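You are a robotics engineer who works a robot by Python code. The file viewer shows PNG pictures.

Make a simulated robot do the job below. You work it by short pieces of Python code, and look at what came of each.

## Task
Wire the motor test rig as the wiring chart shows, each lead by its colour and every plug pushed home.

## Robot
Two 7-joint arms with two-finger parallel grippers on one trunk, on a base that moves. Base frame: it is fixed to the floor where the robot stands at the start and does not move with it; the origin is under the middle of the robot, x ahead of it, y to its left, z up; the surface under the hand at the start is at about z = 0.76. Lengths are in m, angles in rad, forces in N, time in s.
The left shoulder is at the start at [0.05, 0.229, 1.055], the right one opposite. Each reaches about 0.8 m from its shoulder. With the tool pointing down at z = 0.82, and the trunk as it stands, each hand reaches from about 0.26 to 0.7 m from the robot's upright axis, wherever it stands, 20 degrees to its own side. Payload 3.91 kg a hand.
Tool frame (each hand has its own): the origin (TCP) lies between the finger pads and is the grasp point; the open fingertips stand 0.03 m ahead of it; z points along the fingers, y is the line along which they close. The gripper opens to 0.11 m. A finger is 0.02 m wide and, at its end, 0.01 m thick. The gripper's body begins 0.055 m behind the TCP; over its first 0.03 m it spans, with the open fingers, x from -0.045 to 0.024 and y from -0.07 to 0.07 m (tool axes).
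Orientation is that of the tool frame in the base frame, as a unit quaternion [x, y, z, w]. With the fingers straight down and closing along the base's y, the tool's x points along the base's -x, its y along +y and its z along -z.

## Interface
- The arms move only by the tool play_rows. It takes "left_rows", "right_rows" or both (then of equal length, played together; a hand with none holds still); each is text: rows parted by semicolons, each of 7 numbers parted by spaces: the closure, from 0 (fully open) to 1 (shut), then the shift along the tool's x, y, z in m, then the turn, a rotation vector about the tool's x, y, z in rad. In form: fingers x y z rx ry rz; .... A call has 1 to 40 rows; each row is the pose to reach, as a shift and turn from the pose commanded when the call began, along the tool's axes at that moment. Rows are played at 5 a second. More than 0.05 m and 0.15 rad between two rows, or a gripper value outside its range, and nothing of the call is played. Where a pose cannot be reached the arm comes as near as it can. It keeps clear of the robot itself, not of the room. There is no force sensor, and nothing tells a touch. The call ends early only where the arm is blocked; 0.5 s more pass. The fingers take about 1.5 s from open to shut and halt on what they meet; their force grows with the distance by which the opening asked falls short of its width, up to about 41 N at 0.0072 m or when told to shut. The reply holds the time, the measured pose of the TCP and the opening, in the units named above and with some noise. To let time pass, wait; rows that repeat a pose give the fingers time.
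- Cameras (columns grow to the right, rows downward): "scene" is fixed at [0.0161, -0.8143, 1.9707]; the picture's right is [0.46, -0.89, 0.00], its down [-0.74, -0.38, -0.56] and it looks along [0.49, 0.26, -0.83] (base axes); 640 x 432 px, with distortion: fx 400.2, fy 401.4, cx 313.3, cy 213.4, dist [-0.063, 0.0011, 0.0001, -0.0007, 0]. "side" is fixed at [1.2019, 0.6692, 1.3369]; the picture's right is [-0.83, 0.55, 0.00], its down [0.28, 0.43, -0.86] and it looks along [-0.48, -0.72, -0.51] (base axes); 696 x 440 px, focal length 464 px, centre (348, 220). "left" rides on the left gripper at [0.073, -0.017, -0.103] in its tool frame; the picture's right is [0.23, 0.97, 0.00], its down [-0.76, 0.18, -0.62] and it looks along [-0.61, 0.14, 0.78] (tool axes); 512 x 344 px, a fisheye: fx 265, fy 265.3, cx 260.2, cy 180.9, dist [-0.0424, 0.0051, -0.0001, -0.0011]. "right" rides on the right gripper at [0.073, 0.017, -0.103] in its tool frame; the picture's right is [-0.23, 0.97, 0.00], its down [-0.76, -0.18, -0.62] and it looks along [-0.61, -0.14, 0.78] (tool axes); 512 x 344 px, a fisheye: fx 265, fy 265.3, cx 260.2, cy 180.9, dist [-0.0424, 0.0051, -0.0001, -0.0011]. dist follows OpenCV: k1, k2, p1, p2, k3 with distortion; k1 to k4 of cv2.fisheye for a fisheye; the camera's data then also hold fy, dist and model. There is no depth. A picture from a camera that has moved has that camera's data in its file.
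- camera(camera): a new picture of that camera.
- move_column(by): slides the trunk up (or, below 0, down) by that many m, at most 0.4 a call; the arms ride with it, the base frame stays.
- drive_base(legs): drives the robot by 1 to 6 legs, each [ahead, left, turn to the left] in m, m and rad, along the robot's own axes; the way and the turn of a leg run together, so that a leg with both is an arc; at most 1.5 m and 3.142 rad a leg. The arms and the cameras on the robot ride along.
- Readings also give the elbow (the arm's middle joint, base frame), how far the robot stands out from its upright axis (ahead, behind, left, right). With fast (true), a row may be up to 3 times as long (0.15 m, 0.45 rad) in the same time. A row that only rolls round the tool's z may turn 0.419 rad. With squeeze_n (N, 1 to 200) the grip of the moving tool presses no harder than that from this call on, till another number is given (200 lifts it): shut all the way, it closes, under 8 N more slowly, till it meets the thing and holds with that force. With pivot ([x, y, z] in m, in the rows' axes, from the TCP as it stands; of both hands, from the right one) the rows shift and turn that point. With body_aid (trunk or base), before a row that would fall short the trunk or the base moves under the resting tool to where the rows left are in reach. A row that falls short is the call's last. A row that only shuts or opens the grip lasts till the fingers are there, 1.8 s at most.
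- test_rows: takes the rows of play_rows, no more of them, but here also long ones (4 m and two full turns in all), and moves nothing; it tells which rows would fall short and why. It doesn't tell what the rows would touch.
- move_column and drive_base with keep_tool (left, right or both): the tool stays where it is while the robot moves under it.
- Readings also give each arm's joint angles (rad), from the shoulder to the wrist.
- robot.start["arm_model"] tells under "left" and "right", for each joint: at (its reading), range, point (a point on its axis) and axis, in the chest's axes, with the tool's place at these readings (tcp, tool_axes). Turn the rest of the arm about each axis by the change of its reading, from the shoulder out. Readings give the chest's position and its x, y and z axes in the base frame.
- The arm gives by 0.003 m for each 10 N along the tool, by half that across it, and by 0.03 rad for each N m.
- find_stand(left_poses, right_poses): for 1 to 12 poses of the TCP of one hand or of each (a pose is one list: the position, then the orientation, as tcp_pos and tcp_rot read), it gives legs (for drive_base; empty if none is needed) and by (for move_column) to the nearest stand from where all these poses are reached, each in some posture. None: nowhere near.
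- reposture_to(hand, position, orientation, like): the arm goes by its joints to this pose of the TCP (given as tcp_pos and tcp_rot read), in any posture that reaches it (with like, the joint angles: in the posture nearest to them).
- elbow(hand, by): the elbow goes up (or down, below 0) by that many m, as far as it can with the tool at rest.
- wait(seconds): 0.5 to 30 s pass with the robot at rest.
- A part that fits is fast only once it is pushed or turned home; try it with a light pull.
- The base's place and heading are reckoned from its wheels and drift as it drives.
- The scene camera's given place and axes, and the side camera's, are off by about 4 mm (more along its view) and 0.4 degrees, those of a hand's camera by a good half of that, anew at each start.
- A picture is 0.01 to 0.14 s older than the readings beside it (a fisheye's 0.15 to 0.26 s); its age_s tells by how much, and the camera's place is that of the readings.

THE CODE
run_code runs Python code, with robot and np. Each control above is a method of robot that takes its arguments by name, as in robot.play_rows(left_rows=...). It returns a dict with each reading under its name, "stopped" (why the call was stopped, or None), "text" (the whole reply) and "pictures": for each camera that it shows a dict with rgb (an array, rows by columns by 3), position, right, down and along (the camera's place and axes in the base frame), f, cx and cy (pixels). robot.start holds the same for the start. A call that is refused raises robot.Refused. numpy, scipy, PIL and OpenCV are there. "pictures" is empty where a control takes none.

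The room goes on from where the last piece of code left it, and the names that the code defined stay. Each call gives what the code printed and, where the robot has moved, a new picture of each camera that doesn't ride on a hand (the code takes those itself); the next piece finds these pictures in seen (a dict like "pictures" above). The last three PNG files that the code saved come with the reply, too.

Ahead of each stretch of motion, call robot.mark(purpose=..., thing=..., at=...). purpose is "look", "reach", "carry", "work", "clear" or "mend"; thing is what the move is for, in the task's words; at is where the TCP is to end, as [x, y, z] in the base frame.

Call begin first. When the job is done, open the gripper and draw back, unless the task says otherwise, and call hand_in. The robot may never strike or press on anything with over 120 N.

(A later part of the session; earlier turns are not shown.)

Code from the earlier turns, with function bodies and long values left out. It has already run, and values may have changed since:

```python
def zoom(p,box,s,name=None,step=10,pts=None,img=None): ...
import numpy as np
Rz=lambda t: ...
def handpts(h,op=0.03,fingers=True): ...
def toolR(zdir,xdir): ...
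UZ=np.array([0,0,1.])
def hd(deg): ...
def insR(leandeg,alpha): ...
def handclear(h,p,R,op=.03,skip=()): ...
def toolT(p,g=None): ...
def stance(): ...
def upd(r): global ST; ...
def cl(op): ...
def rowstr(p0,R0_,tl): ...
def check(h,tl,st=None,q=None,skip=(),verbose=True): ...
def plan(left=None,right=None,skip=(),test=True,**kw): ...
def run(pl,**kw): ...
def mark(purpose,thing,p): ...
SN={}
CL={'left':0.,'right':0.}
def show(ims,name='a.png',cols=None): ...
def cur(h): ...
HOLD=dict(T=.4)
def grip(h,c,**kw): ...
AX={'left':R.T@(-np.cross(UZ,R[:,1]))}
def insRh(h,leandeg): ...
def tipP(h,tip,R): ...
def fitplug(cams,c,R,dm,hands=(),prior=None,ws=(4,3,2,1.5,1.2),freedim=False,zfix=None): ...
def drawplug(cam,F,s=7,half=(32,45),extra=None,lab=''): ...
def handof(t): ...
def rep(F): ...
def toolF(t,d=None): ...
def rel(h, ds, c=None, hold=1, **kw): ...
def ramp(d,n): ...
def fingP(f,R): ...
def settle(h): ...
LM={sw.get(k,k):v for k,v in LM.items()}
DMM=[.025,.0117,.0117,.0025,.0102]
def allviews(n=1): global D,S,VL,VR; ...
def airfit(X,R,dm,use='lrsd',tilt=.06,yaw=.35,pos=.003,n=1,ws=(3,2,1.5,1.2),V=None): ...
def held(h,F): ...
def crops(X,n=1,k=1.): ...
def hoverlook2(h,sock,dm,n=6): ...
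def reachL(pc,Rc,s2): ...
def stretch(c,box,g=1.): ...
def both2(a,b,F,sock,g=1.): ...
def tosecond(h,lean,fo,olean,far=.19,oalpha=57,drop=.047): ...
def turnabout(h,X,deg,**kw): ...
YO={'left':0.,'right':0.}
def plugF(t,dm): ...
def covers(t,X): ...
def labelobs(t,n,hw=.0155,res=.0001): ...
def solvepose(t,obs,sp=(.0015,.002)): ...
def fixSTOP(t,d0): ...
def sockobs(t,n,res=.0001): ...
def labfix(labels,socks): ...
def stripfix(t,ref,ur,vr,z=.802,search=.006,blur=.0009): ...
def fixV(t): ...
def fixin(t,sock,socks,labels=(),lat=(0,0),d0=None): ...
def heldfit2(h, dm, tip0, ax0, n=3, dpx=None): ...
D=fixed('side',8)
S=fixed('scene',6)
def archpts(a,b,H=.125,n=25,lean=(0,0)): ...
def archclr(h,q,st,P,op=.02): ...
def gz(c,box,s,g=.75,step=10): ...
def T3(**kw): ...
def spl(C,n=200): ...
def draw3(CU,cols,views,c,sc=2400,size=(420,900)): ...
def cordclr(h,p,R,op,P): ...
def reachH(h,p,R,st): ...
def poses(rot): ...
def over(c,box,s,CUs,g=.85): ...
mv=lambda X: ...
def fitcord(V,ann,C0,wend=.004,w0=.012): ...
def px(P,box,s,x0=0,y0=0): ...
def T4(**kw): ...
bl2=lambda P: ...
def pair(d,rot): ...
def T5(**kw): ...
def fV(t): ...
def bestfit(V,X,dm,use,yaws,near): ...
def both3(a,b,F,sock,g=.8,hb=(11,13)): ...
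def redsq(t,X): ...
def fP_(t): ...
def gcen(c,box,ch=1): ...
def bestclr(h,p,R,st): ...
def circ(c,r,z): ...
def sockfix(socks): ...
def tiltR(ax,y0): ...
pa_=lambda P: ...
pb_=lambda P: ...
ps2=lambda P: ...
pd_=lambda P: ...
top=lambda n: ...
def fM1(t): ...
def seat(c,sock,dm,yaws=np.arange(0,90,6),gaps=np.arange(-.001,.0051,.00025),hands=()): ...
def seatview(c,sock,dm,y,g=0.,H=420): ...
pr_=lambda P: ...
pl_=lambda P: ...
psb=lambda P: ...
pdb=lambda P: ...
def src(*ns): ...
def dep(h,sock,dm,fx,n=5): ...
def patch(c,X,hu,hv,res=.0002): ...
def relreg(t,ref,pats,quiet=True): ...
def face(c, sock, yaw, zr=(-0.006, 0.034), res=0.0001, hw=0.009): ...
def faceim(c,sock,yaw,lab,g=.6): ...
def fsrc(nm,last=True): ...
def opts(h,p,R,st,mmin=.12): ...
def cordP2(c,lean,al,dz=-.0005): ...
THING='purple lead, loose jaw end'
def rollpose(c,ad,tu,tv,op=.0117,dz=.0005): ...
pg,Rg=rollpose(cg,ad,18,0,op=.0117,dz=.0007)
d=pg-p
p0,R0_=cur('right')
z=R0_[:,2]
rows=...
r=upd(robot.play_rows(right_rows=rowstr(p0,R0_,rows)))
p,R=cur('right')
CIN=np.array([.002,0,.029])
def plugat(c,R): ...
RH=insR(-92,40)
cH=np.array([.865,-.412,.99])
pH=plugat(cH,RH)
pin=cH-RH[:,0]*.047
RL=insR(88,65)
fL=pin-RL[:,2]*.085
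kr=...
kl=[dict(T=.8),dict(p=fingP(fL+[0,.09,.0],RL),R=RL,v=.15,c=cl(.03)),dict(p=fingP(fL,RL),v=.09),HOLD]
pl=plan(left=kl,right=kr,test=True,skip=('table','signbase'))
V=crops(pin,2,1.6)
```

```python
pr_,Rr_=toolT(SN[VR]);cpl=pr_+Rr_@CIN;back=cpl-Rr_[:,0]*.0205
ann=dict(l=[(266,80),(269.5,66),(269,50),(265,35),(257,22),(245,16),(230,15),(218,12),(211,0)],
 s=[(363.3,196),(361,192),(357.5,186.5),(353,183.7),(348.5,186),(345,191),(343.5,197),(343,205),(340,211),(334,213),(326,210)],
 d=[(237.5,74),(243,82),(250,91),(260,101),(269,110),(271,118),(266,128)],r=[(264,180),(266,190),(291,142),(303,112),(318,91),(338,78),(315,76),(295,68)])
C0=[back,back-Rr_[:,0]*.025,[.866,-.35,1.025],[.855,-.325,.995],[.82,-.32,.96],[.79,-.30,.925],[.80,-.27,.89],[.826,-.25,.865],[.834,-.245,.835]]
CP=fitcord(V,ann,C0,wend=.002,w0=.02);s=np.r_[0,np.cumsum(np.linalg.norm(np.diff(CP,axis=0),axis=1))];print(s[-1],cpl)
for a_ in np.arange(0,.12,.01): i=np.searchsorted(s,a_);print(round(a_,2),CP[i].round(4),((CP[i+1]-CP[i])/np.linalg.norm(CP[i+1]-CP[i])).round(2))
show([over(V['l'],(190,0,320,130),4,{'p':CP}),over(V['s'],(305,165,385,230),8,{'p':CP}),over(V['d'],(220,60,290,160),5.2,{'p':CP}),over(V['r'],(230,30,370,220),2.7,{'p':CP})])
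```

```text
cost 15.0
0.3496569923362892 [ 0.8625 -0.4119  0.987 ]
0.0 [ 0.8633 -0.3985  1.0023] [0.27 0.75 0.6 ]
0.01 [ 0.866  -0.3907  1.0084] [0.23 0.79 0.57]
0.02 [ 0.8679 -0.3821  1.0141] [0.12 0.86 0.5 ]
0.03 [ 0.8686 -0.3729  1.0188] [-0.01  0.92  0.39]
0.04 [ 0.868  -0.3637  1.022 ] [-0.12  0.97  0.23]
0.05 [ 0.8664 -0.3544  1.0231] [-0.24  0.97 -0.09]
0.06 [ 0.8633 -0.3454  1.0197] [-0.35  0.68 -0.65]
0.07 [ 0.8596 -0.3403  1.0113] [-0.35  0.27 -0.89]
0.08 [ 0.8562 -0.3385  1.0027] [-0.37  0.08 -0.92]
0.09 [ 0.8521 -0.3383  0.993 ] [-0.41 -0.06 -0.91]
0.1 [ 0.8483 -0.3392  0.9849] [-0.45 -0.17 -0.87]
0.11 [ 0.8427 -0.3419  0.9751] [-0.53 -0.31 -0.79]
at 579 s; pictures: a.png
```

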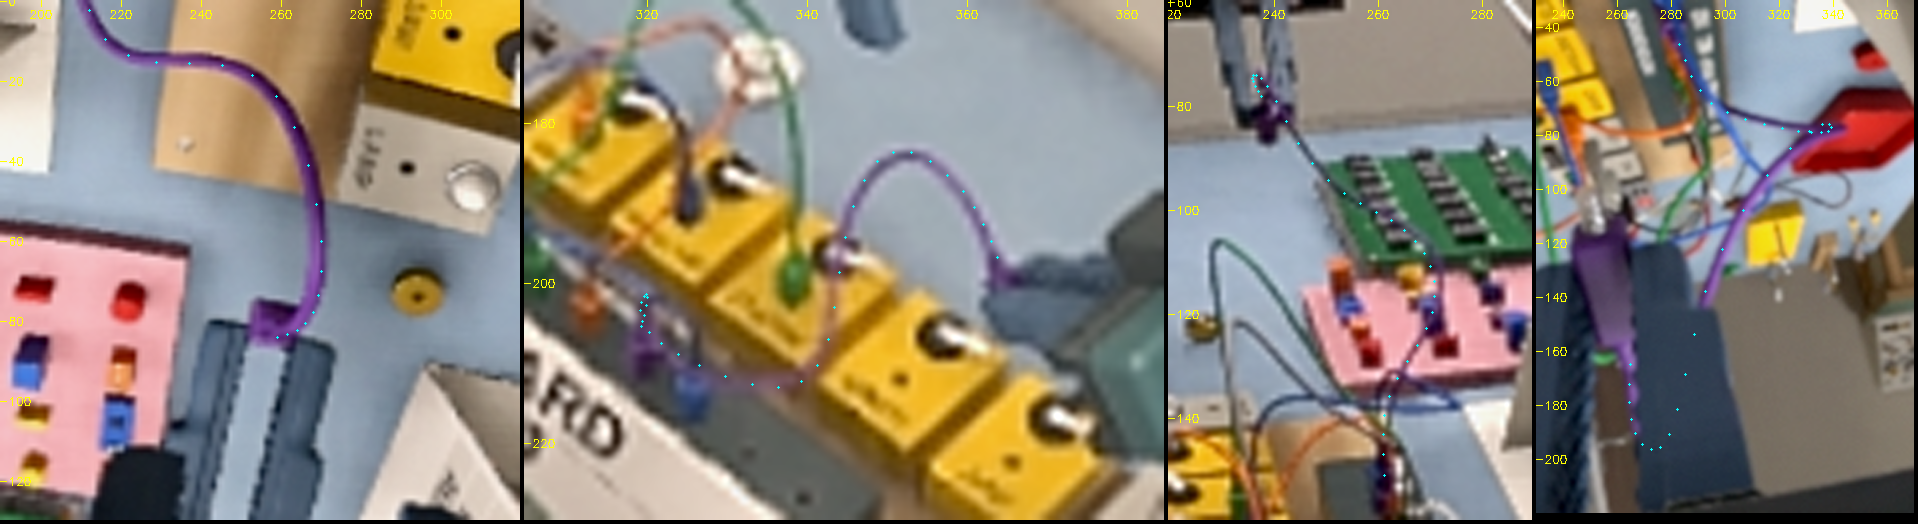

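```python
RL=insR(92,40);fL=np.array([.8672,-.373,1.0195])
kl=[dict(p=fingP(fL-RL[:,2]*.05,RL),R=RL,v=.1,w=.45),dict(p=fingP(fL,RL),v=.05,c=cl(.026)),HOLD]
pl=plan(left=kl,test=True)
# predicted re-grip
for tau,aa in((28,78),(20,72),(35,85)):
    ax=np.array([0,-np.sin(np.radians(tau)),-np.cos(np.radians(tau))]);cpre=fL+np.array([0,-.021,-.019])+ax*.0205
    Rr2=insR(-90,aa);p2=cpre-Rr2@np.array([0,0,.026])
    A=handpts('left',.002);B=handpts('right',.028);PA=fingP(fL,RL)+A[:,:3]@RL.T;PB=p2+B[:,:3]@Rr2.T
    print(tau,aa,cpre.round(3),'hands apart',(np.linalg.norm(PA[:,None]-PB[None],axis=2)-A[:,3:4]-B[:,3][None]).min().round(3),opts('right',p2,Rr2,stance()))
```

```text
left rows 15 err 0.0002 arm 0.107 sign row 12 hand 0.087 sign row 12 margin 0.51 j2 qend [ 1.29  0.24 -1.48  1.27  1.92 -0.83 -0.85]
arms apart 0.066 row 12; tips 0.055..0.133 end 0.055
test: every row is in reach
28 78 [ 0.867 -0.404  0.982] hands apart 0.034 (0.17, 0.57, [1.7, 0.66, -2.0, 1.56, 1.83, -1.07, -0.7])
20 72 [ 0.867 -0.401  0.981] hands apart 0.039 (0.165, 0.23, [1.9, 0.6, -2.33, 1.56, 2.18, -0.8, -0.9])
35 85 [ 0.867 -0.406  0.984] hands apart 0.027 (0.174, 0.23, [1.92, 0.48, -2.33, 1.55, 2.02, -0.95, -0.7])
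at 579 s; pictures: scene, side
```

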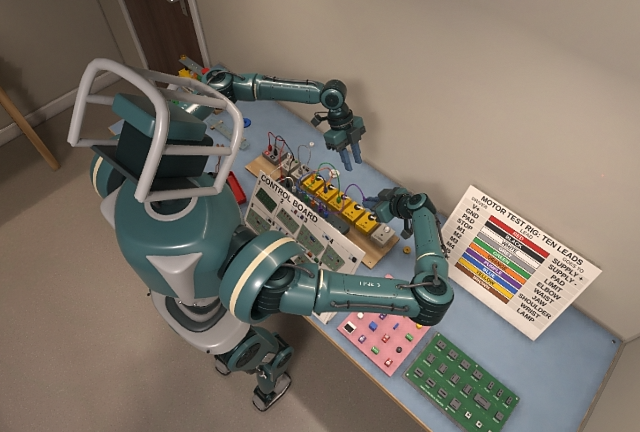

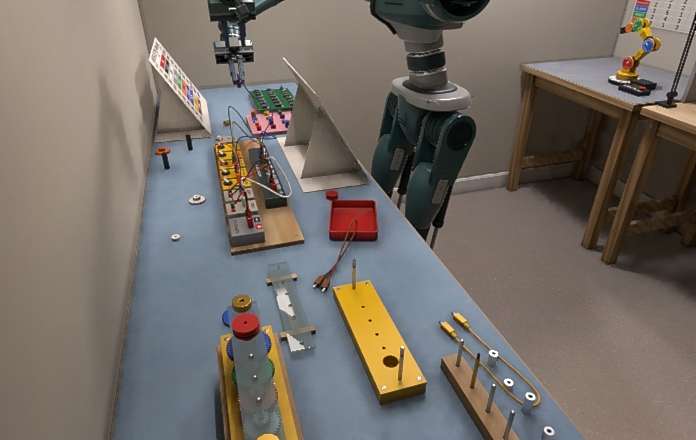

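```python
mark('mend',THING,fingP(fL,RL));run(pl)
V=crops(fL,2,1.3)
```

```text
["left joints allow a turn about the tool's z of: [2.094, -4.189]"]
left off target [1.3 0.3 1.7] mm [-0.0008 -0.0042  0.0002] q [ 1.3   0.24 -1.49  1.26  1.93 -0.82 -0.85] op 0.027
at 582 s; pictures: scene, side, a.png
```

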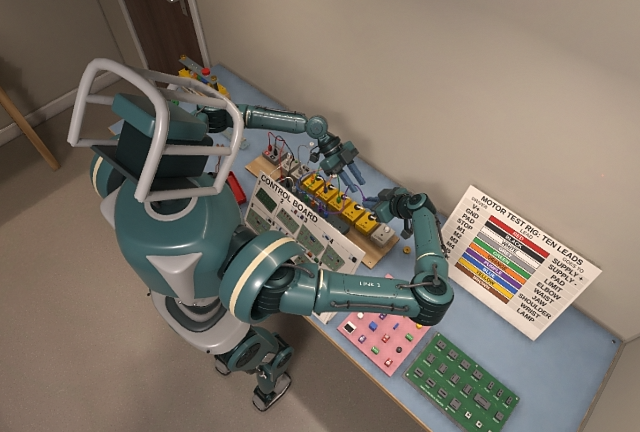

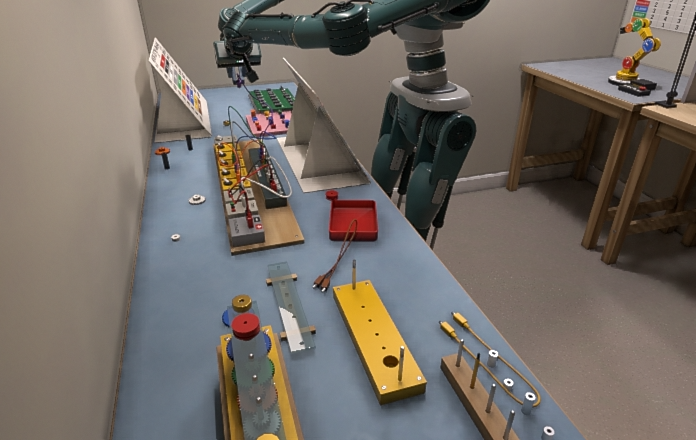

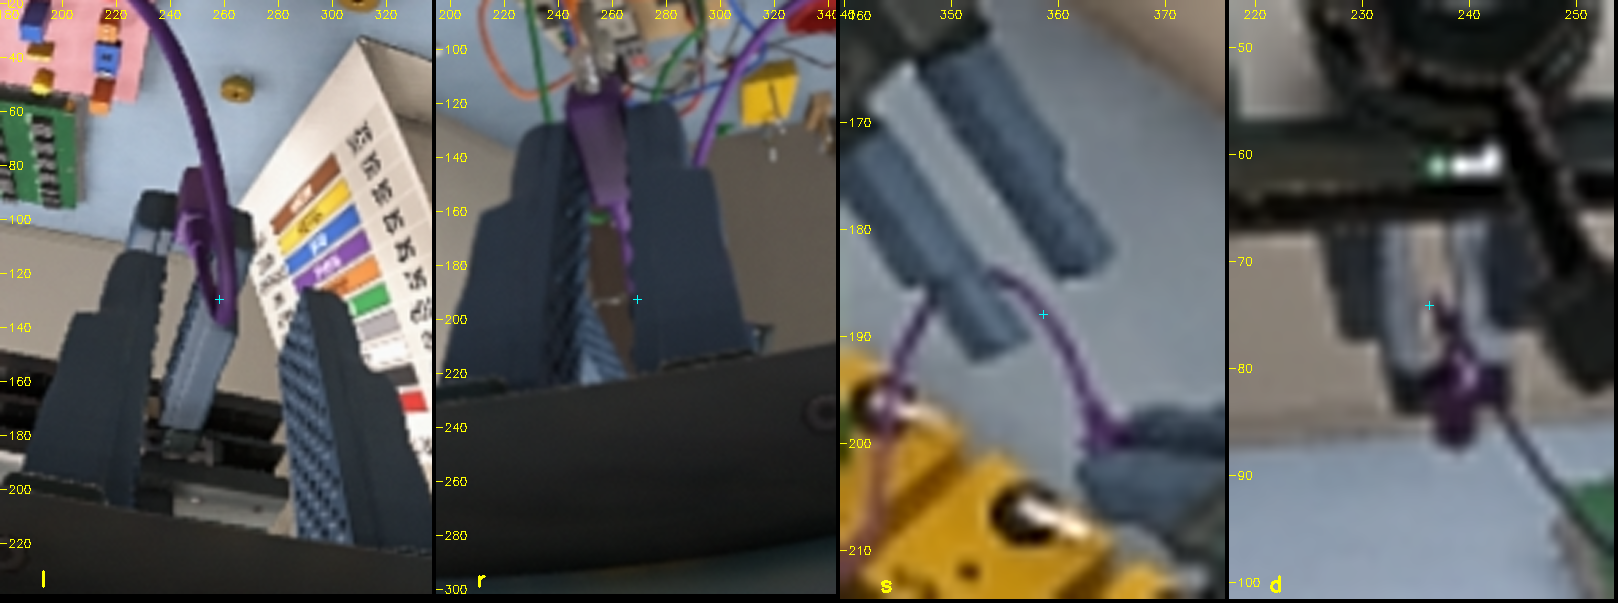

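```python
rel('left',ramp([0,0,-.004],2),c=cl(.018),hold=0)
grip('left',1.0)
V=crops(fL,2,1.3)
```

```text
left moved [-0.8 -0.6 -4.9] asked [ 0.  0. -4.] op 0.0182 t 583.0
left opening 0.0023 t 583.8
at 584 s; pictures: scene, side, a.png
```

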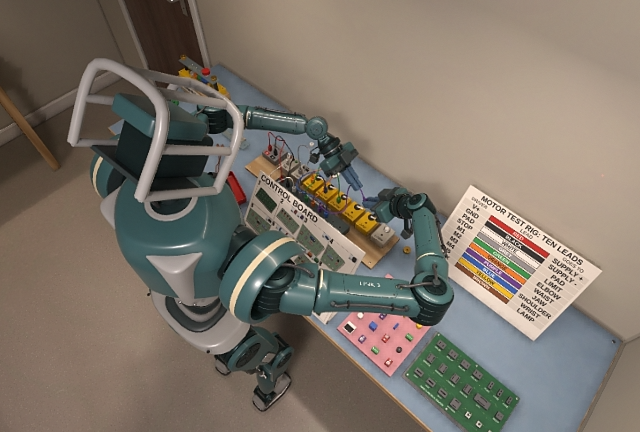

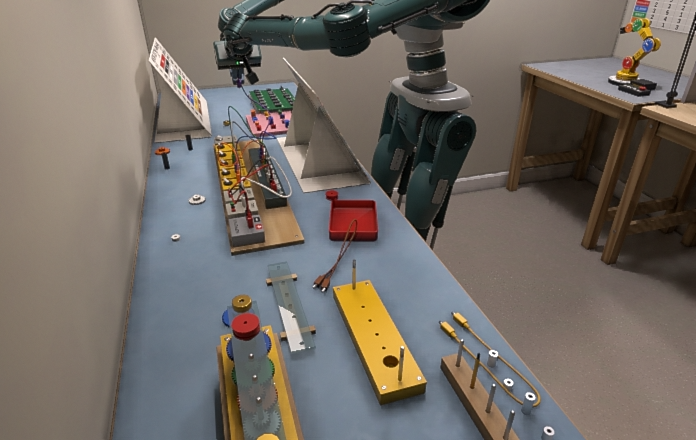

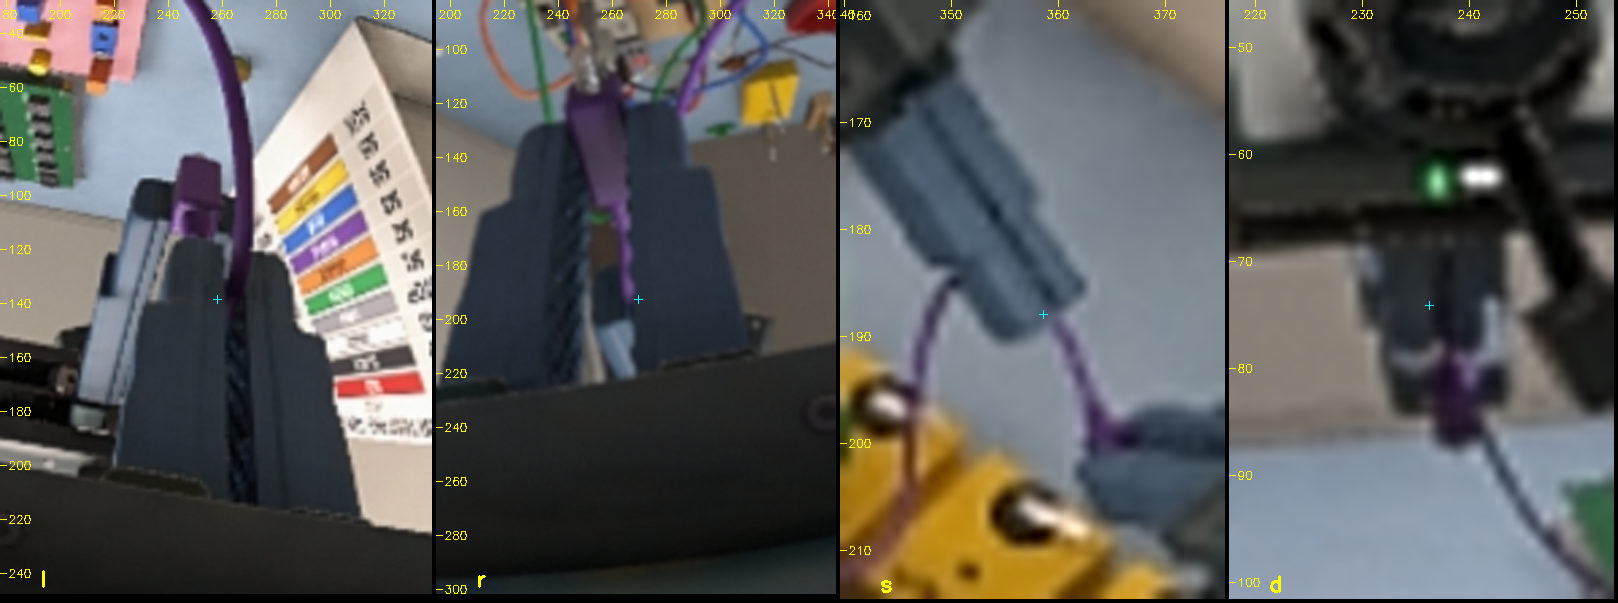

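```python
p,R=cur('right');cpre=np.array([.865,-.400,.979]);Rr2=insR(-92,74);p2=cpre+hd(-92)*.034+UZ*.008-Rr2@np.array([0,0,.026])
kr=[dict(c=cl(.024),T=.5),dict(T=.2),dict(p=p-R[:,2]*.02,c=cl(.03),v=.06),dict(p=p2,R=Rr2,v=.08,w=.5),HOLD,HOLD]
pl=plan(right=kr,test=False)
mark('mend',THING,p2);run(pl)
V=crops(cpre,2,1.0)
```

```text
right rows 19 err 0.0001 arm 0.126 sign row 0 hand 0.076 sign row 0 margin 0.52 j5 qend [ 1.67  0.8  -1.94  1.6   1.83 -1.06 -0.76]
arms apart 0.065 row 0; tips 0.053..0.072 end 0.072
["right joints allow a turn about the tool's z of: [4.014, -2.269]"]
right off target [0.2 0.5 0.9] mm [-0.      0.001  -0.0021] q [ 1.71  0.8  -1.99  1.61  1.86 -1.04 -0.76] op 0.0289
at 588 s; pictures: scene, side, a.png
```

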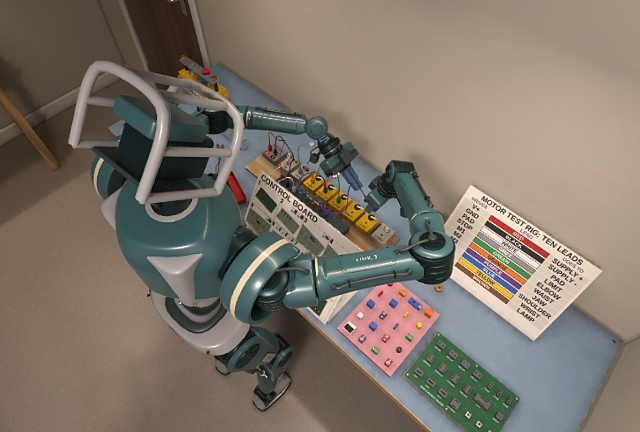

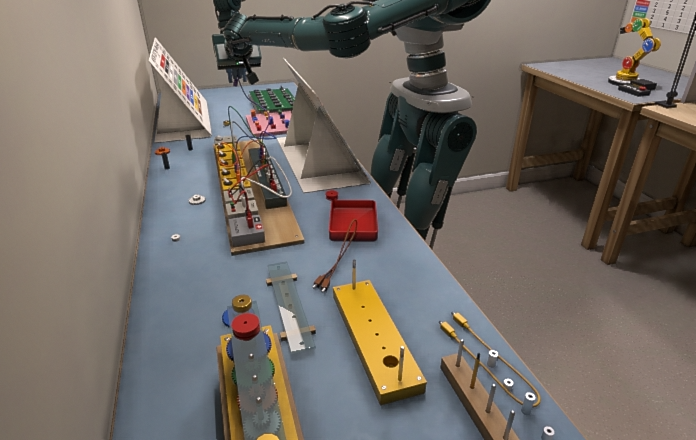

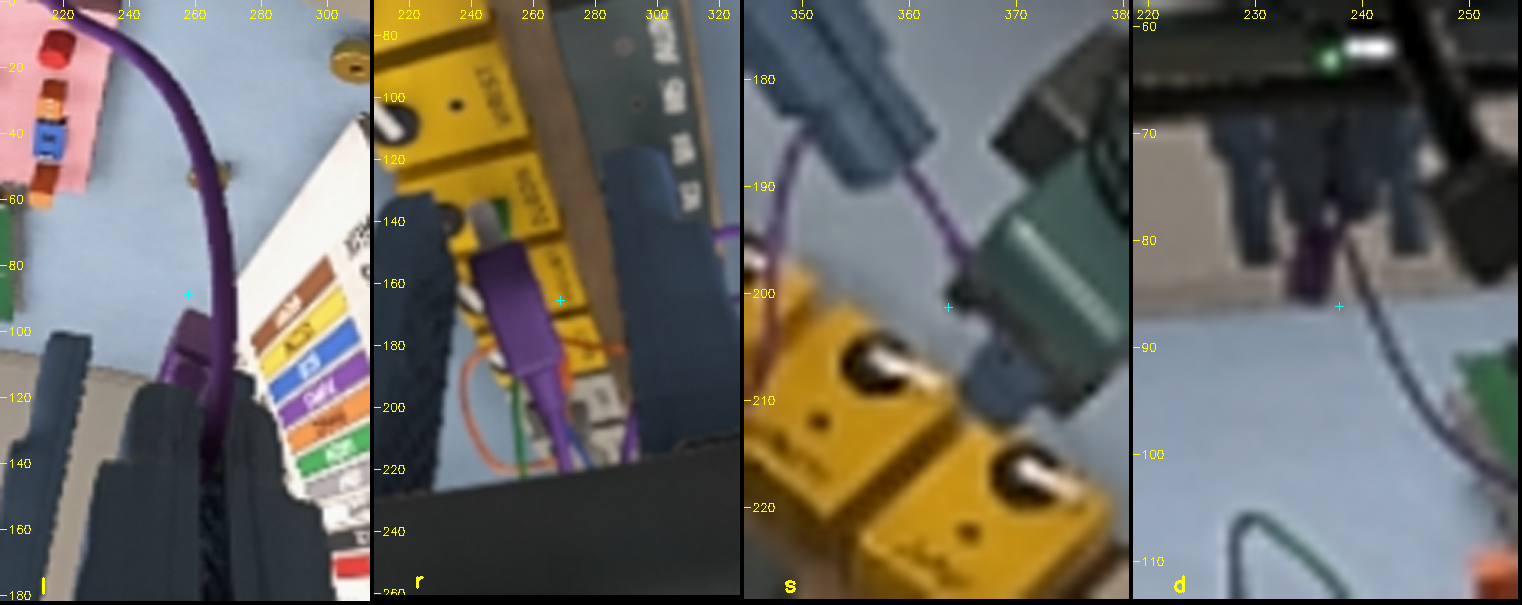

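```python
X=T5(r=(254.5,167),l=(256,106),d=(235,82))
hs=[handof(VL),handof(VR)];res=[]
def axR(ax,lean):
    ax=np.array(ax,float);ax/=np.linalg.norm(ax);x=np.cross(hd(lean),-UZ);x-=ax*(ax@x);x/=np.linalg.norm(x);return np.stack([x,np.cross(ax,x),ax],1)
for tau in(35,45,55):
  for ld in(-72,-84):
    for ro in(-15,0,15):
        ax=hd(ld)*np.sin(np.radians(tau))-UZ*np.cos(np.radians(tau));R_=axR(ax,ld)@Rz(np.radians(ro))
        F_=fitplug([V['l'],V['r'],V['d']],X,R_,DMM,hs,prior=[.003]*3+[.15,.15,.15],ws=(3,2,1.5,1.2));res.append((F_['rms']-.012*F_['n'],F_))
res.sort(key=lambda r:r[0])
for r_ in res[:5]: rep(r_[1])
F=airfit(res[0][1]['c'],res[0][1]['R'],DMM,'lrd',V=V,ws=(1.8,1.3),yaw=.1)
```

```text
[ 0.87   -0.4133  0.9881] [[2.5, -1.5], [2.9, 1.1], [0.2, -0.1]]
c [ 0.8709 -0.4126  0.9889] tip [ 0.8749 -0.4275  0.9722] ax [ 0.174 -0.655 -0.735] y [ 0.112 -0.729  0.676] sd [0.07 0.14 0.12] [0.011 0.009 0.019] dm [25.  11.7 11.7  2.5 10.2] rms 0.23 n 30
c [ 0.8709 -0.4126  0.9888] tip [ 0.8748 -0.4274  0.9721] ax [ 0.173 -0.654 -0.736] y [ 0.107 -0.731  0.674] sd [0.07 0.14 0.12] [0.011 0.009 0.019] dm [25.  11.7 11.7  2.5 10.2] rms 0.23 n 30
c [ 0.8709 -0.4126  0.9888] tip [ 0.8748 -0.4274  0.9721] ax [ 0.174 -0.653 -0.738] y [ 0.111 -0.731  0.673] sd [0.07 0.14 0.12] [0.011 0.009 0.019] dm [25.  11.7 11.7  2.5 10.2] rms 0.23 n 30
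c [ 0.8721 -0.4113  0.9876] tip [ 0.8746 -0.429   0.9736] ax [ 0.109 -0.778 -0.619] y [-0.158 -0.628  0.762] sd [0.06 0.23 0.2 ] [0.017 0.006 0.013] dm [25.  11.7 11.7  2.5 10.2] rms 0.27 n 33
c [ 0.8703 -0.4134  0.9891] tip [ 0.8719 -0.4291  0.9727] ax [ 0.07 -0.69 -0.72] y [ 0.136 -0.709  0.692] sd [0.07 0.13 0.11] [0.009 0.009 0.017] dm [25.  11.7 11.7  2.5 10.2] rms 0.31 n 36
c [ 0.8709 -0.4126  0.9888] tip [ 0.8748 -0.4274  0.9721] ax [ 0.173 -0.654 -0.737] y [ 0.11  -0.731  0.674] sd [0.07 0.14 0.12] [0.011 0.009 0.018] dm [25.  11.7 11.7  2.5 10.2] rms 0.23 n 30
{'l': 8, 'r': 12, 'd': 10}
at 588 s; pictures: a.png
```

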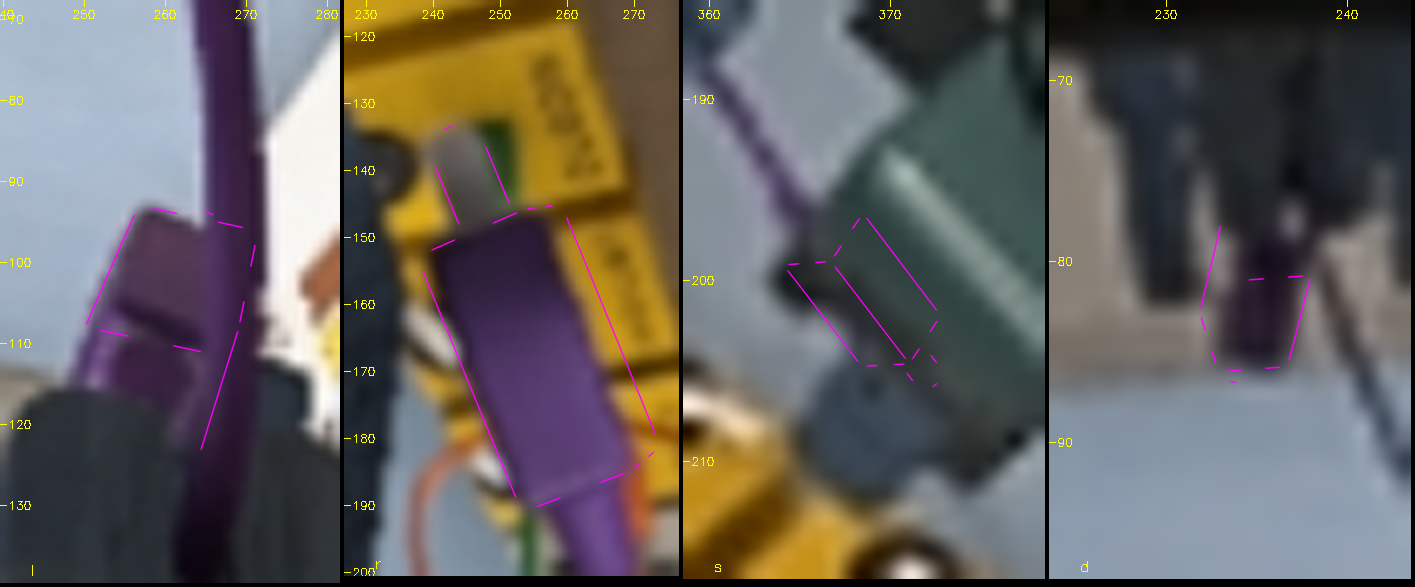

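```python
res=[]
for ro in range(-44,45,8):
    R_=axR([.14,-.69,-.71],-78)@Rz(np.radians(ro))
    F_=fitplug([V['l'],V['r']],[.8715,-.4125,.9885],R_,DMM,hs,prior=[.002]*3+[.08,.08,.02],ws=(2,1.5,1.2));res.append((ro,F_));print(ro,round(F_['rms'],2),F_['n'],F_['c'].round(4),F_['ax'].round(2))
show([drawplug(V[k],F_,7,(22,36) if k=='r' else (20,36),lab=str(ro)) for ro,F_ in res[2:11:2] for k in 'r']+[drawplug(V[k],F_,7,(22,36),lab=str(ro)) for ro,F_ in res[2:11:2] for k in 'l'],cols=5)
```

```text
-44 0.22 21 [ 0.8718 -0.4128  0.9888] [ 0.11 -0.72 -0.68]
-36 0.26 19 [ 0.8719 -0.4113  0.9875] [ 0.13 -0.71 -0.69]
-28 0.23 21 [ 0.8721 -0.4108  0.9871] [ 0.13 -0.73 -0.68]
-20 0.23 20 [ 0.8722 -0.411   0.9873] [ 0.14 -0.69 -0.71]
-12 0.28 16 [ 0.8716 -0.4113  0.9878] [ 0.2  -0.68 -0.71]
-4 0.25 20 [ 0.8711 -0.4119  0.9881] [ 0.17 -0.7  -0.7 ]
4 0.23 20 [ 0.8709 -0.4126  0.9888] [ 0.17 -0.67 -0.72]
12 0.22 19 [ 0.8718 -0.413   0.989 ] [ 0.14 -0.7  -0.7 ]
20 0.25 19 [ 0.8721 -0.4132  0.9892] [ 0.12 -0.7  -0.7 ]
28 0.35 22 [ 0.872  -0.4126  0.9886] [ 0.09 -0.74 -0.67]
36 0.26 24 [ 0.8716 -0.4115  0.988 ] [ 0.14 -0.68 -0.72]
44 0.29 22 [ 0.8717 -0.4124  0.9885] [ 0.11 -0.73 -0.68]
at 588 s; pictures: a.png
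```

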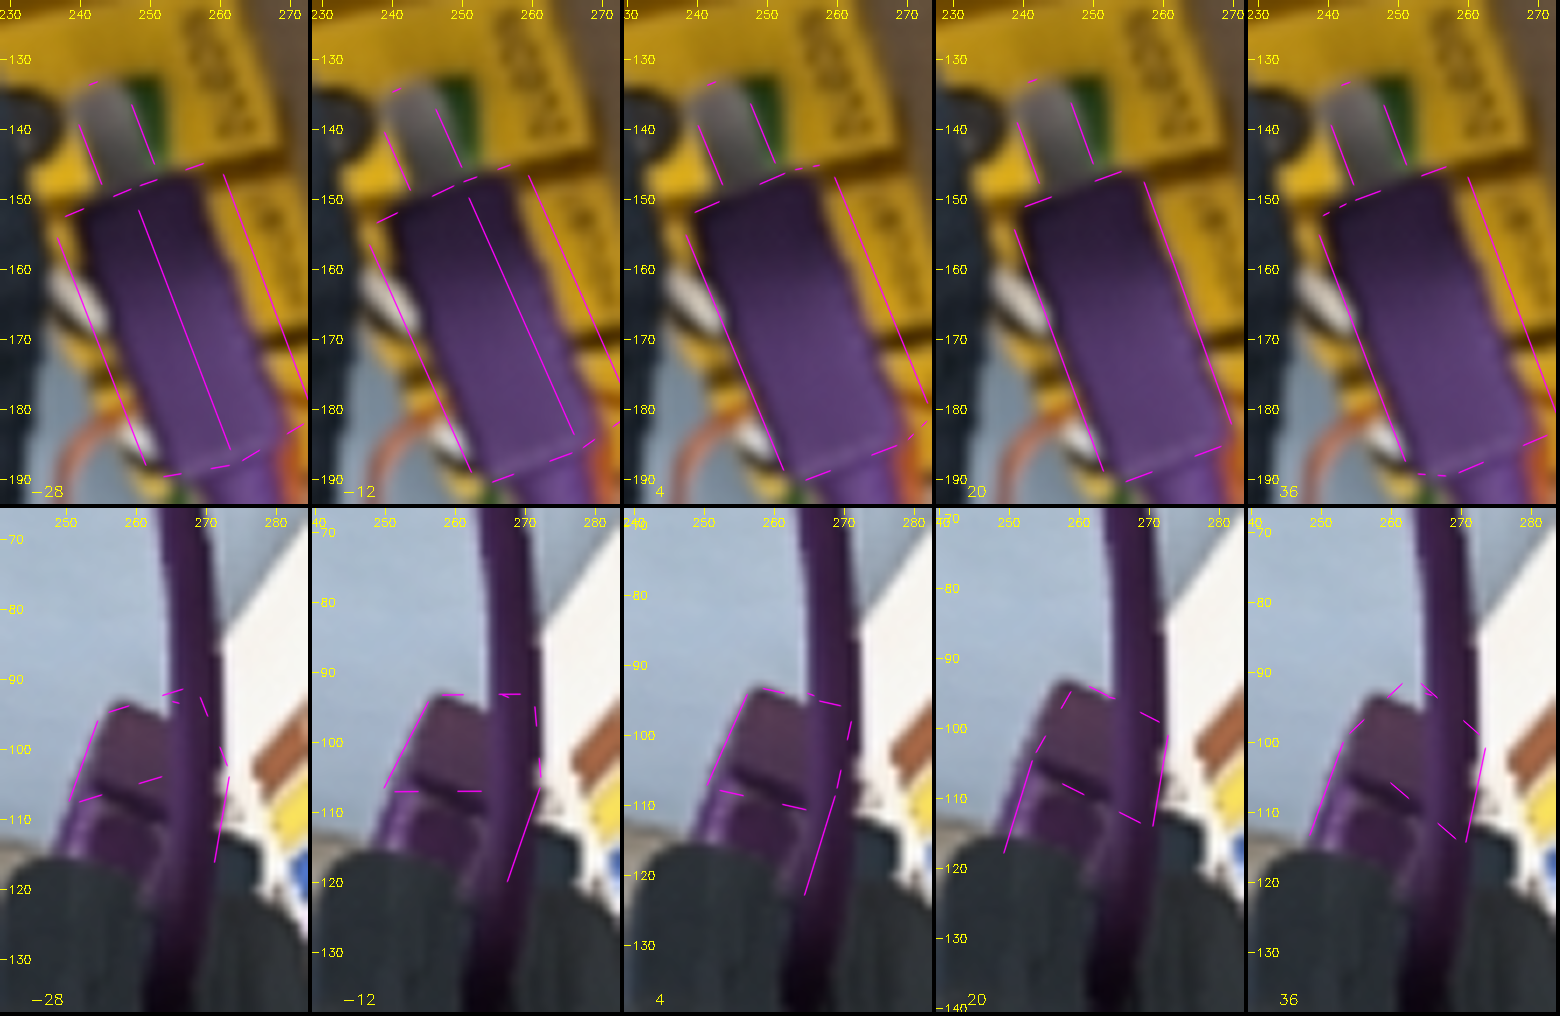

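```python
F=fitplug([V['l'],V['r']],[.8721,-.4131,.989],axR([.125,-.70,-.70],-78)@Rz(np.radians(17)),DMM,hs,prior=[.002]*3+[.05,.05,.03],ws=(1.8,1.3));rep(F)
def plugG(F,toward,alpha=57,deep=-.001,low=.005):
    ax=F['ax'];n=max([F['R'][:,0],-F['R'][:,0],F['R'][:,1],-F['R'][:,1]],key=lambda n:n@toward);al=np.radians(alpha)
    R=toolR(ax*np.sin(al)-n*np.cos(al),ax*np.cos(al)+n*np.sin(al));mid=F['c']-ax*(-.0125+low+.01*np.cos(al))+n*deep
    return mid-R[:,2]*.03,R,n
def apart(pl_,Rl,opl,pr,Rr,opr):
    A=handpts('left',opl);B=handpts('right',opr);PA=pl_+A[:,:3]@Rl.T;PB=pr+B[:,:3]@Rr.T
    return round(float((np.linalg.norm(PA[:,None]-PB[None],axis=2)-A[:,3:4]-B[:,3][None]).min()),3)
for al in(45,50,54,57):
    pa,Ra,n=plugG(F,V['r']['position']-F['c'],al)
    print(al,n.round(2),Ra[:,2].round(2),'apart',apart(*cur('left'),.002,pa,Ra,.028),opts('right',pa,Ra,stance()))
```

```text
c [ 0.8718 -0.4131  0.9891] tip [ 0.8749 -0.4291  0.9732] ax [ 0.136 -0.703 -0.699] y [-0.156 -0.712  0.685] sd [0.1  0.17 0.13] [0.012 0.008 0.022] dm [25.  11.7 11.7  2.5 10.2] rms 0.16 n 16
45 [-0.16 -0.71  0.69] [ 0.21  0.01 -0.98] apart 0.033 (0.153, 0.5, [1.8, 0.64, -2.06, 1.74, 1.5, -1.1, -0.36])
50 [-0.16 -0.71  0.69] [ 0.2  -0.08 -0.98] apart 0.026 (0.152, 0.54, [1.77, 0.59, -2.03, 1.72, 1.45, -1.21, -0.32])
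54 [-0.16 -0.71  0.69] [ 0.2  -0.15 -0.97] apart 0.019 (0.151, 0.47, [1.81, 0.52, -2.09, 1.69, 1.48, -1.22, -0.29])
57 [-0.16 -0.71  0.69] [ 0.2  -0.2  -0.96] apart 0.013 (0.149, 0.17, [2.01, 0.34, -2.4, 1.67, 1.69, -1.02, -0.27])
at 588 s; pictures: none, as the robot has not moved
```

```python
pa,Ra,n=plugG(F,V['r']['position']-F['c'],51)
kr=[dict(p=pa+n*.016,R=Ra,v=.06,w=.5),dict(p=pa,v=.04,c=cl(.024)),HOLD]
pl=plan(right=kr,test=False);assert pl['right']['ck']['err']<.002
mark('mend',THING,pa);run(pl)
V=allviews(3);F=airfit(F['c'],F['R'],DMM,'lr',V=V,tilt=.04,yaw=.05,pos=.002,ws=(2.5,1.8,1.3))
p,R=toolT(SN[VR]);print('centre in tool',(R.T@(F['c']-p)*1e3).round(1),'want',(Ra.T@(F['c']-pa)*1e3).round(1),'ax',(R.T@F['ax']).round(3))
```

```text
right rows 12 err 0.0001 arm 0.152 sign row 8 hand 0.078 sign row 9 margin 0.43 j3 qend [ 1.84  0.54 -2.13  1.71  1.51 -1.15 -0.31]
arms apart 0.025 row 9; tips 0.051..0.071 end 0.051
["right joints allow a turn about the tool's z of: [3.316, -2.618]"]
right off target [-0.4  1.6 -0.4] mm [ 0.003  -0.0038  0.0018] q [ 1.84  0.55 -2.13  1.71  1.5  -1.15 -0.3 ] op 0.0242
c [ 0.8714 -0.4135  0.9882] tip [ 0.8742 -0.4301  0.973 ] ax [ 0.122 -0.735 -0.667] y [-0.23  -0.675  0.701] sd [0.08 0.13 0.2 ] [0.015 0.006 0.011] dm [25.  11.7 11.7  2.5 10.2] rms 0.31 n 19
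{'l': 7, 'r': 12}
centre in tool [ 2.   0.2 29.1] want [ 0.3  0.6 29.3] ax [0.667 0.011 0.745]
at 590 s; pictures: scene, side, a.png
```

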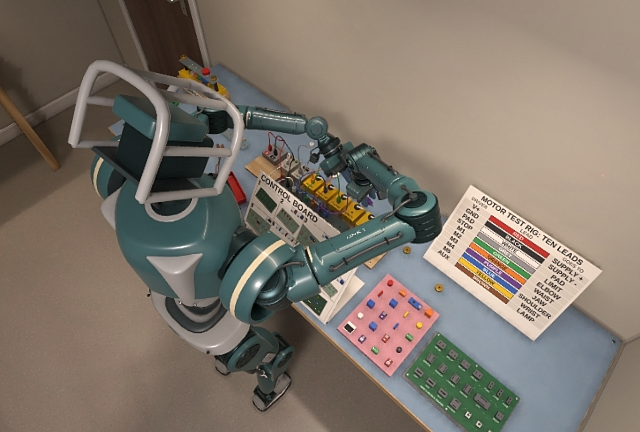

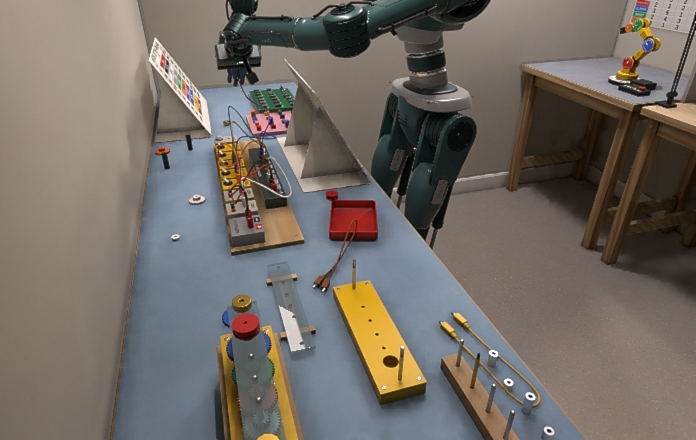

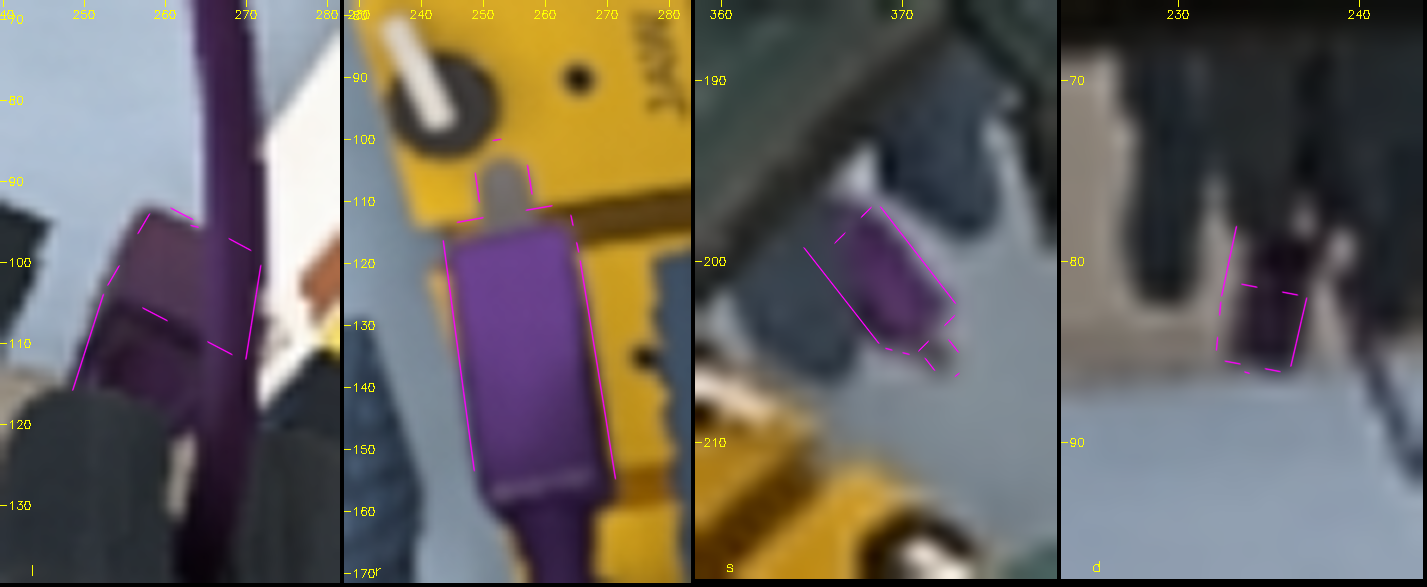

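```python
p,R=cur('right');rel('right',ramp(R[:,2]*.0012,2),c=cl(.017),hold=0)
grip('right',1.0)
V=allviews(4);YO['right']=0
F0=dict(F);X=F['c']-F['ax']*.001
F=airfit(X,F['R'],DMM,'lr',V=V,tilt=.04,yaw=.05,pos=.002,ws=(2.5,1.8,1.3));held('right',F)
```

```text
right moved [-0.1 -0.7 -0.6] asked [ 0.2 -0.1 -1.2] op 0.0174 t 591.2
right opening 0.0114 t 591.8
c [ 0.8715 -0.4115  0.9884] tip [ 0.8742 -0.4281  0.9732] ax [ 0.12  -0.732 -0.67 ] y [-0.184 -0.68   0.71 ] sd [0.12 0.12 0.21] [0.013 0.011 0.026] dm [25.  11.7 11.7  2.5 10.2] rms 0.25 n 14
{'l': 6, 'r': 8}
right TIP [0.0144 0.0003 0.0451] AX [0.664 0.014 0.748] centre [-0.0007 -0.      0.0281]
at 592 s; pictures: scene, side, a.png
```

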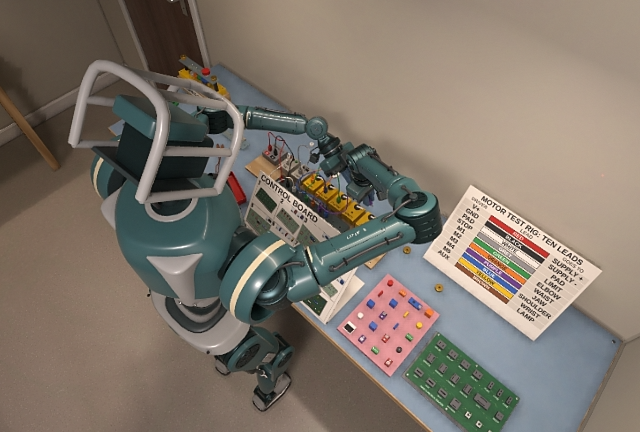

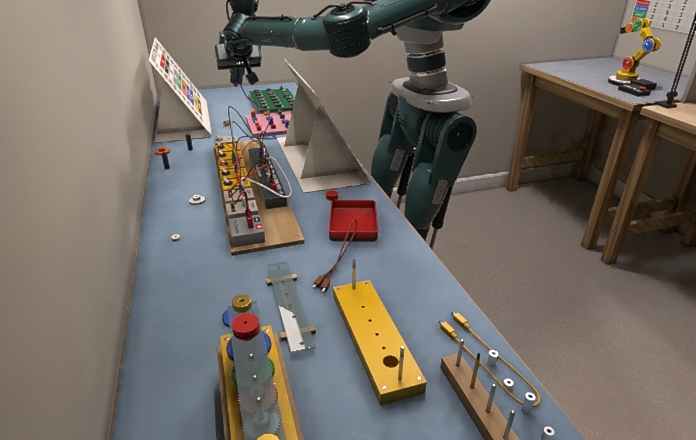

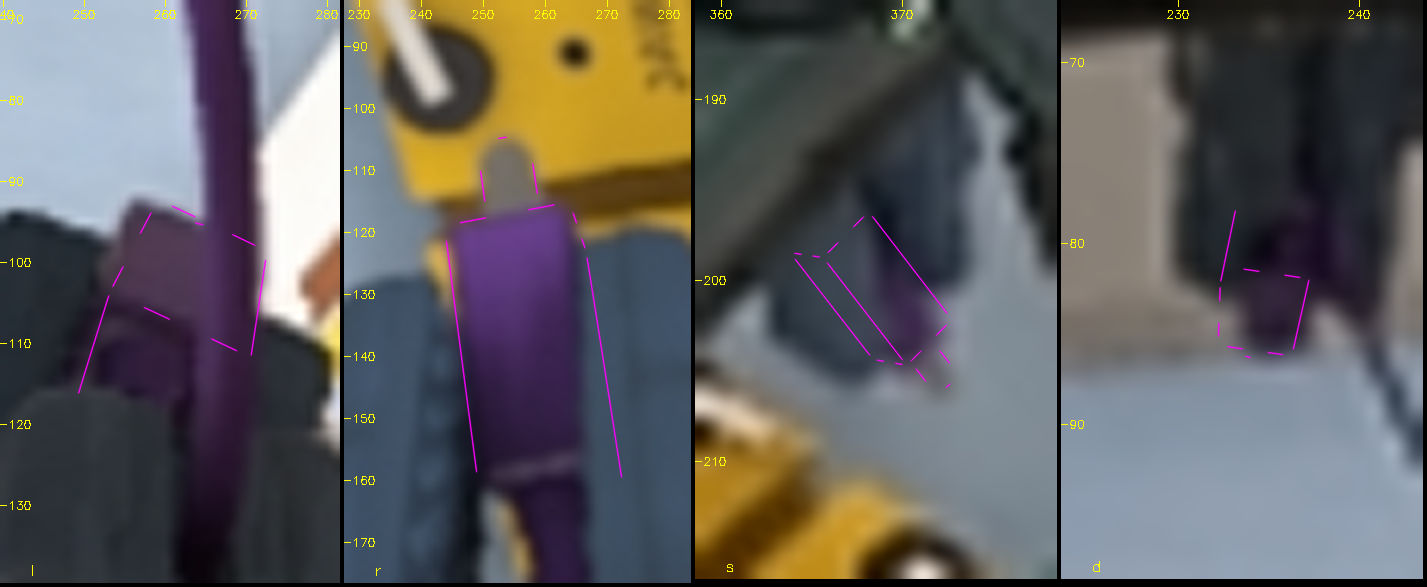

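```python
AX['right']=np.array([np.cos(np.radians(49.5)),0,np.sin(np.radians(49.5))]);settle('right')
THING='purple lead, plug into JAW'
for ld in(-90,-100,-110,-120):
    R=insRh('right',ld);pt=tipP('right',LM['jaw']-UZ*.0102,R);print(ld,opts('right',pt,R,stance()),bestclr('right',pt,R,stance()),handclear('right',pt,R,.0115,skip=('mods',))[:2])
```

```text
-90 (0.066, 0.17, [1.36, 0.43, -2.39, 0.87, -0.01, 0.78, 1.18]) (0.056, -2.02, 0.05) (np.float64(-0.00025488371602272984), 'knobs')
-100 (0.068, 0.15, [1.4, 0.48, -2.41, 1.04, 0.06, 0.57, 1.24]) (0.059, -2.03, 0.053) (np.float64(0.0006373376066877417), 'knobs')
-110 (0.059, 0.14, [1.44, 0.52, -2.43, 1.19, 0.16, 0.37, 1.26]) (0.052, -2.04, 0.046) (np.float64(0.0025477861327053222), 'knobs')
-120 (0.045, 0.13, [1.45, 0.55, -2.44, 1.31, 0.4, 0.17, 1.16]) (0.043, -2.34, 0.032) (np.float64(0.0052489490811103955), 'knobs')
at 592 s; pictures: none, as the robot has not moved
```

```python
LEAN=-102;R=insRh('right',LEAN);s_=LM['jaw']
pL,RL0=cur('left');Ro=insR(88,72);fW=np.array([.885,-.305,1.05])
kl=[dict(c=cl(.02),T=.5),dict(T=.2),dict(p=pL-RL0[:,2]*.03+UZ*.02,v=.08),dict(p=fingP(fW+[0,0,.015],Ro),R=Ro,v=.08,w=.45),dict(T=.6),dict(p=fingP(fW,Ro),v=.03)]
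kr=[dict(T=1.0),dict(p=tipP('right',s_+[-.012,-.022,.11],insR(LEAN,65)),R=insR(LEAN,65),v=.1,w=.55),dict(p=tipP('right',s_+UZ*.028,R),R=R,v=.1,w=.5),dict(p=tipP('right',s_+UZ*.0065,R),v=.035),HOLD]
pl=plan(left=kl,right=kr,test=True,skip=('knobs',))
```

```text
left rows 23 err 0.0002 arm 0.105 sign row 0 hand 0.087 sign row 0 margin 0.52 j2 qend [ 1.61  0.11 -1.66  1.11  1.85 -1.27 -0.72]
right rows 23 err 0.0002 arm 0.055 sign row 19 hand 0.037 mods row 20 margin 0.44 j3 qend [ 1.11  0.67 -1.68  1.14  2.19 -0.67 -1.3 ]
arms apart 0.015 row 5; tips 0.051..0.243 end 0.242
test: every row is in reach
at 592 s; pictures: scene, side
```

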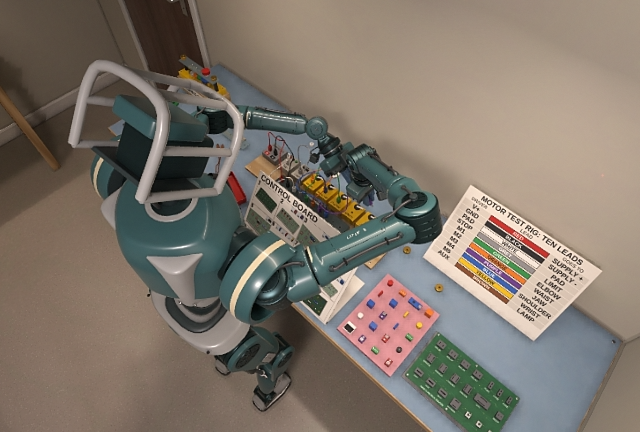

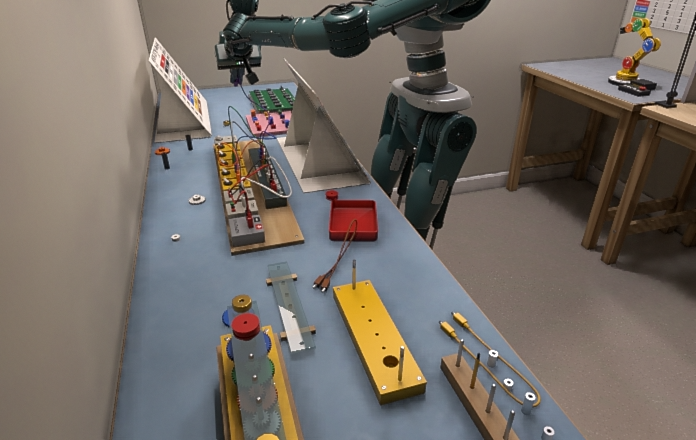

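```python
kl=[dict(c=cl(.02),T=.5),dict(T=.2),dict(p=pL-RL0[:,2]*.045,v=.08),dict(p=fingP(fW+[0,0,.015],Ro),R=Ro,v=.08,w=.4),dict(T=.4),dict(p=fingP(fW,Ro),v=.03)]
kr[0]=dict(T=.9)
pl=plan(left=kl,right=kr,test=False,skip=('knobs',))
mark('mend',THING,tipP('right',s_-UZ*.0102,R));run(pl)
a,b,F=hoverlook2('right','jaw',DMM)
```

```text
left rows 23 err 0.0002 arm 0.105 sign row 0 hand 0.087 sign row 0 margin 0.52 j2 qend [ 1.61  0.11 -1.66  1.11  1.85 -1.27 -0.72]
right rows 23 err 0.0002 arm 0.055 sign row 19 hand 0.037 mods row 20 margin 0.44 j3 qend [ 1.11  0.67 -1.68  1.13  2.19 -0.67 -1.3 ]
arms apart 0.020 row 5; tips 0.051..0.244 end 0.242
["left joints allow a turn about the tool's z of: [2.269, -3.84]", "right joints allow a turn about the tool's z of: [4.538, -1.745]"]
left off target [-0.8  0.3  0.7] mm [0.0007 0.0032 0.0015] q [ 1.6   0.11 -1.64  1.11  1.84 -1.29 -0.72] op 0.02
right off target [-0. -1. -2.] mm [-0.0009  0.     -0.0047] q [ 1.1   0.68 -1.67  1.14  2.18 -0.67 -1.3 ] op 0.0113
R537 fix [-1.3 -0.2  0.4 -1.3 -0.6  1.6] {'lamp': 0.04, 'M5': 0.24, 'AUX': 0.09}
R537 socket seen - marked px [-0.22  0.11] pk 73 at [250. 100.]
L537 fix [-0.8  0.3 -0.2  0.1  0.4 -0. ] {'wrist': 0.01}
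L537 socket seen - marked px [-0.11  0.05] pk 80 at [278.  60.]
tip-socket mm [-1.26 -1.32  4.86] ax [ 0.001 -0.002 -1.   ] arm clr [0.181, 0.054]
at 597 s; pictures: scene, side, a.png, b.png
```

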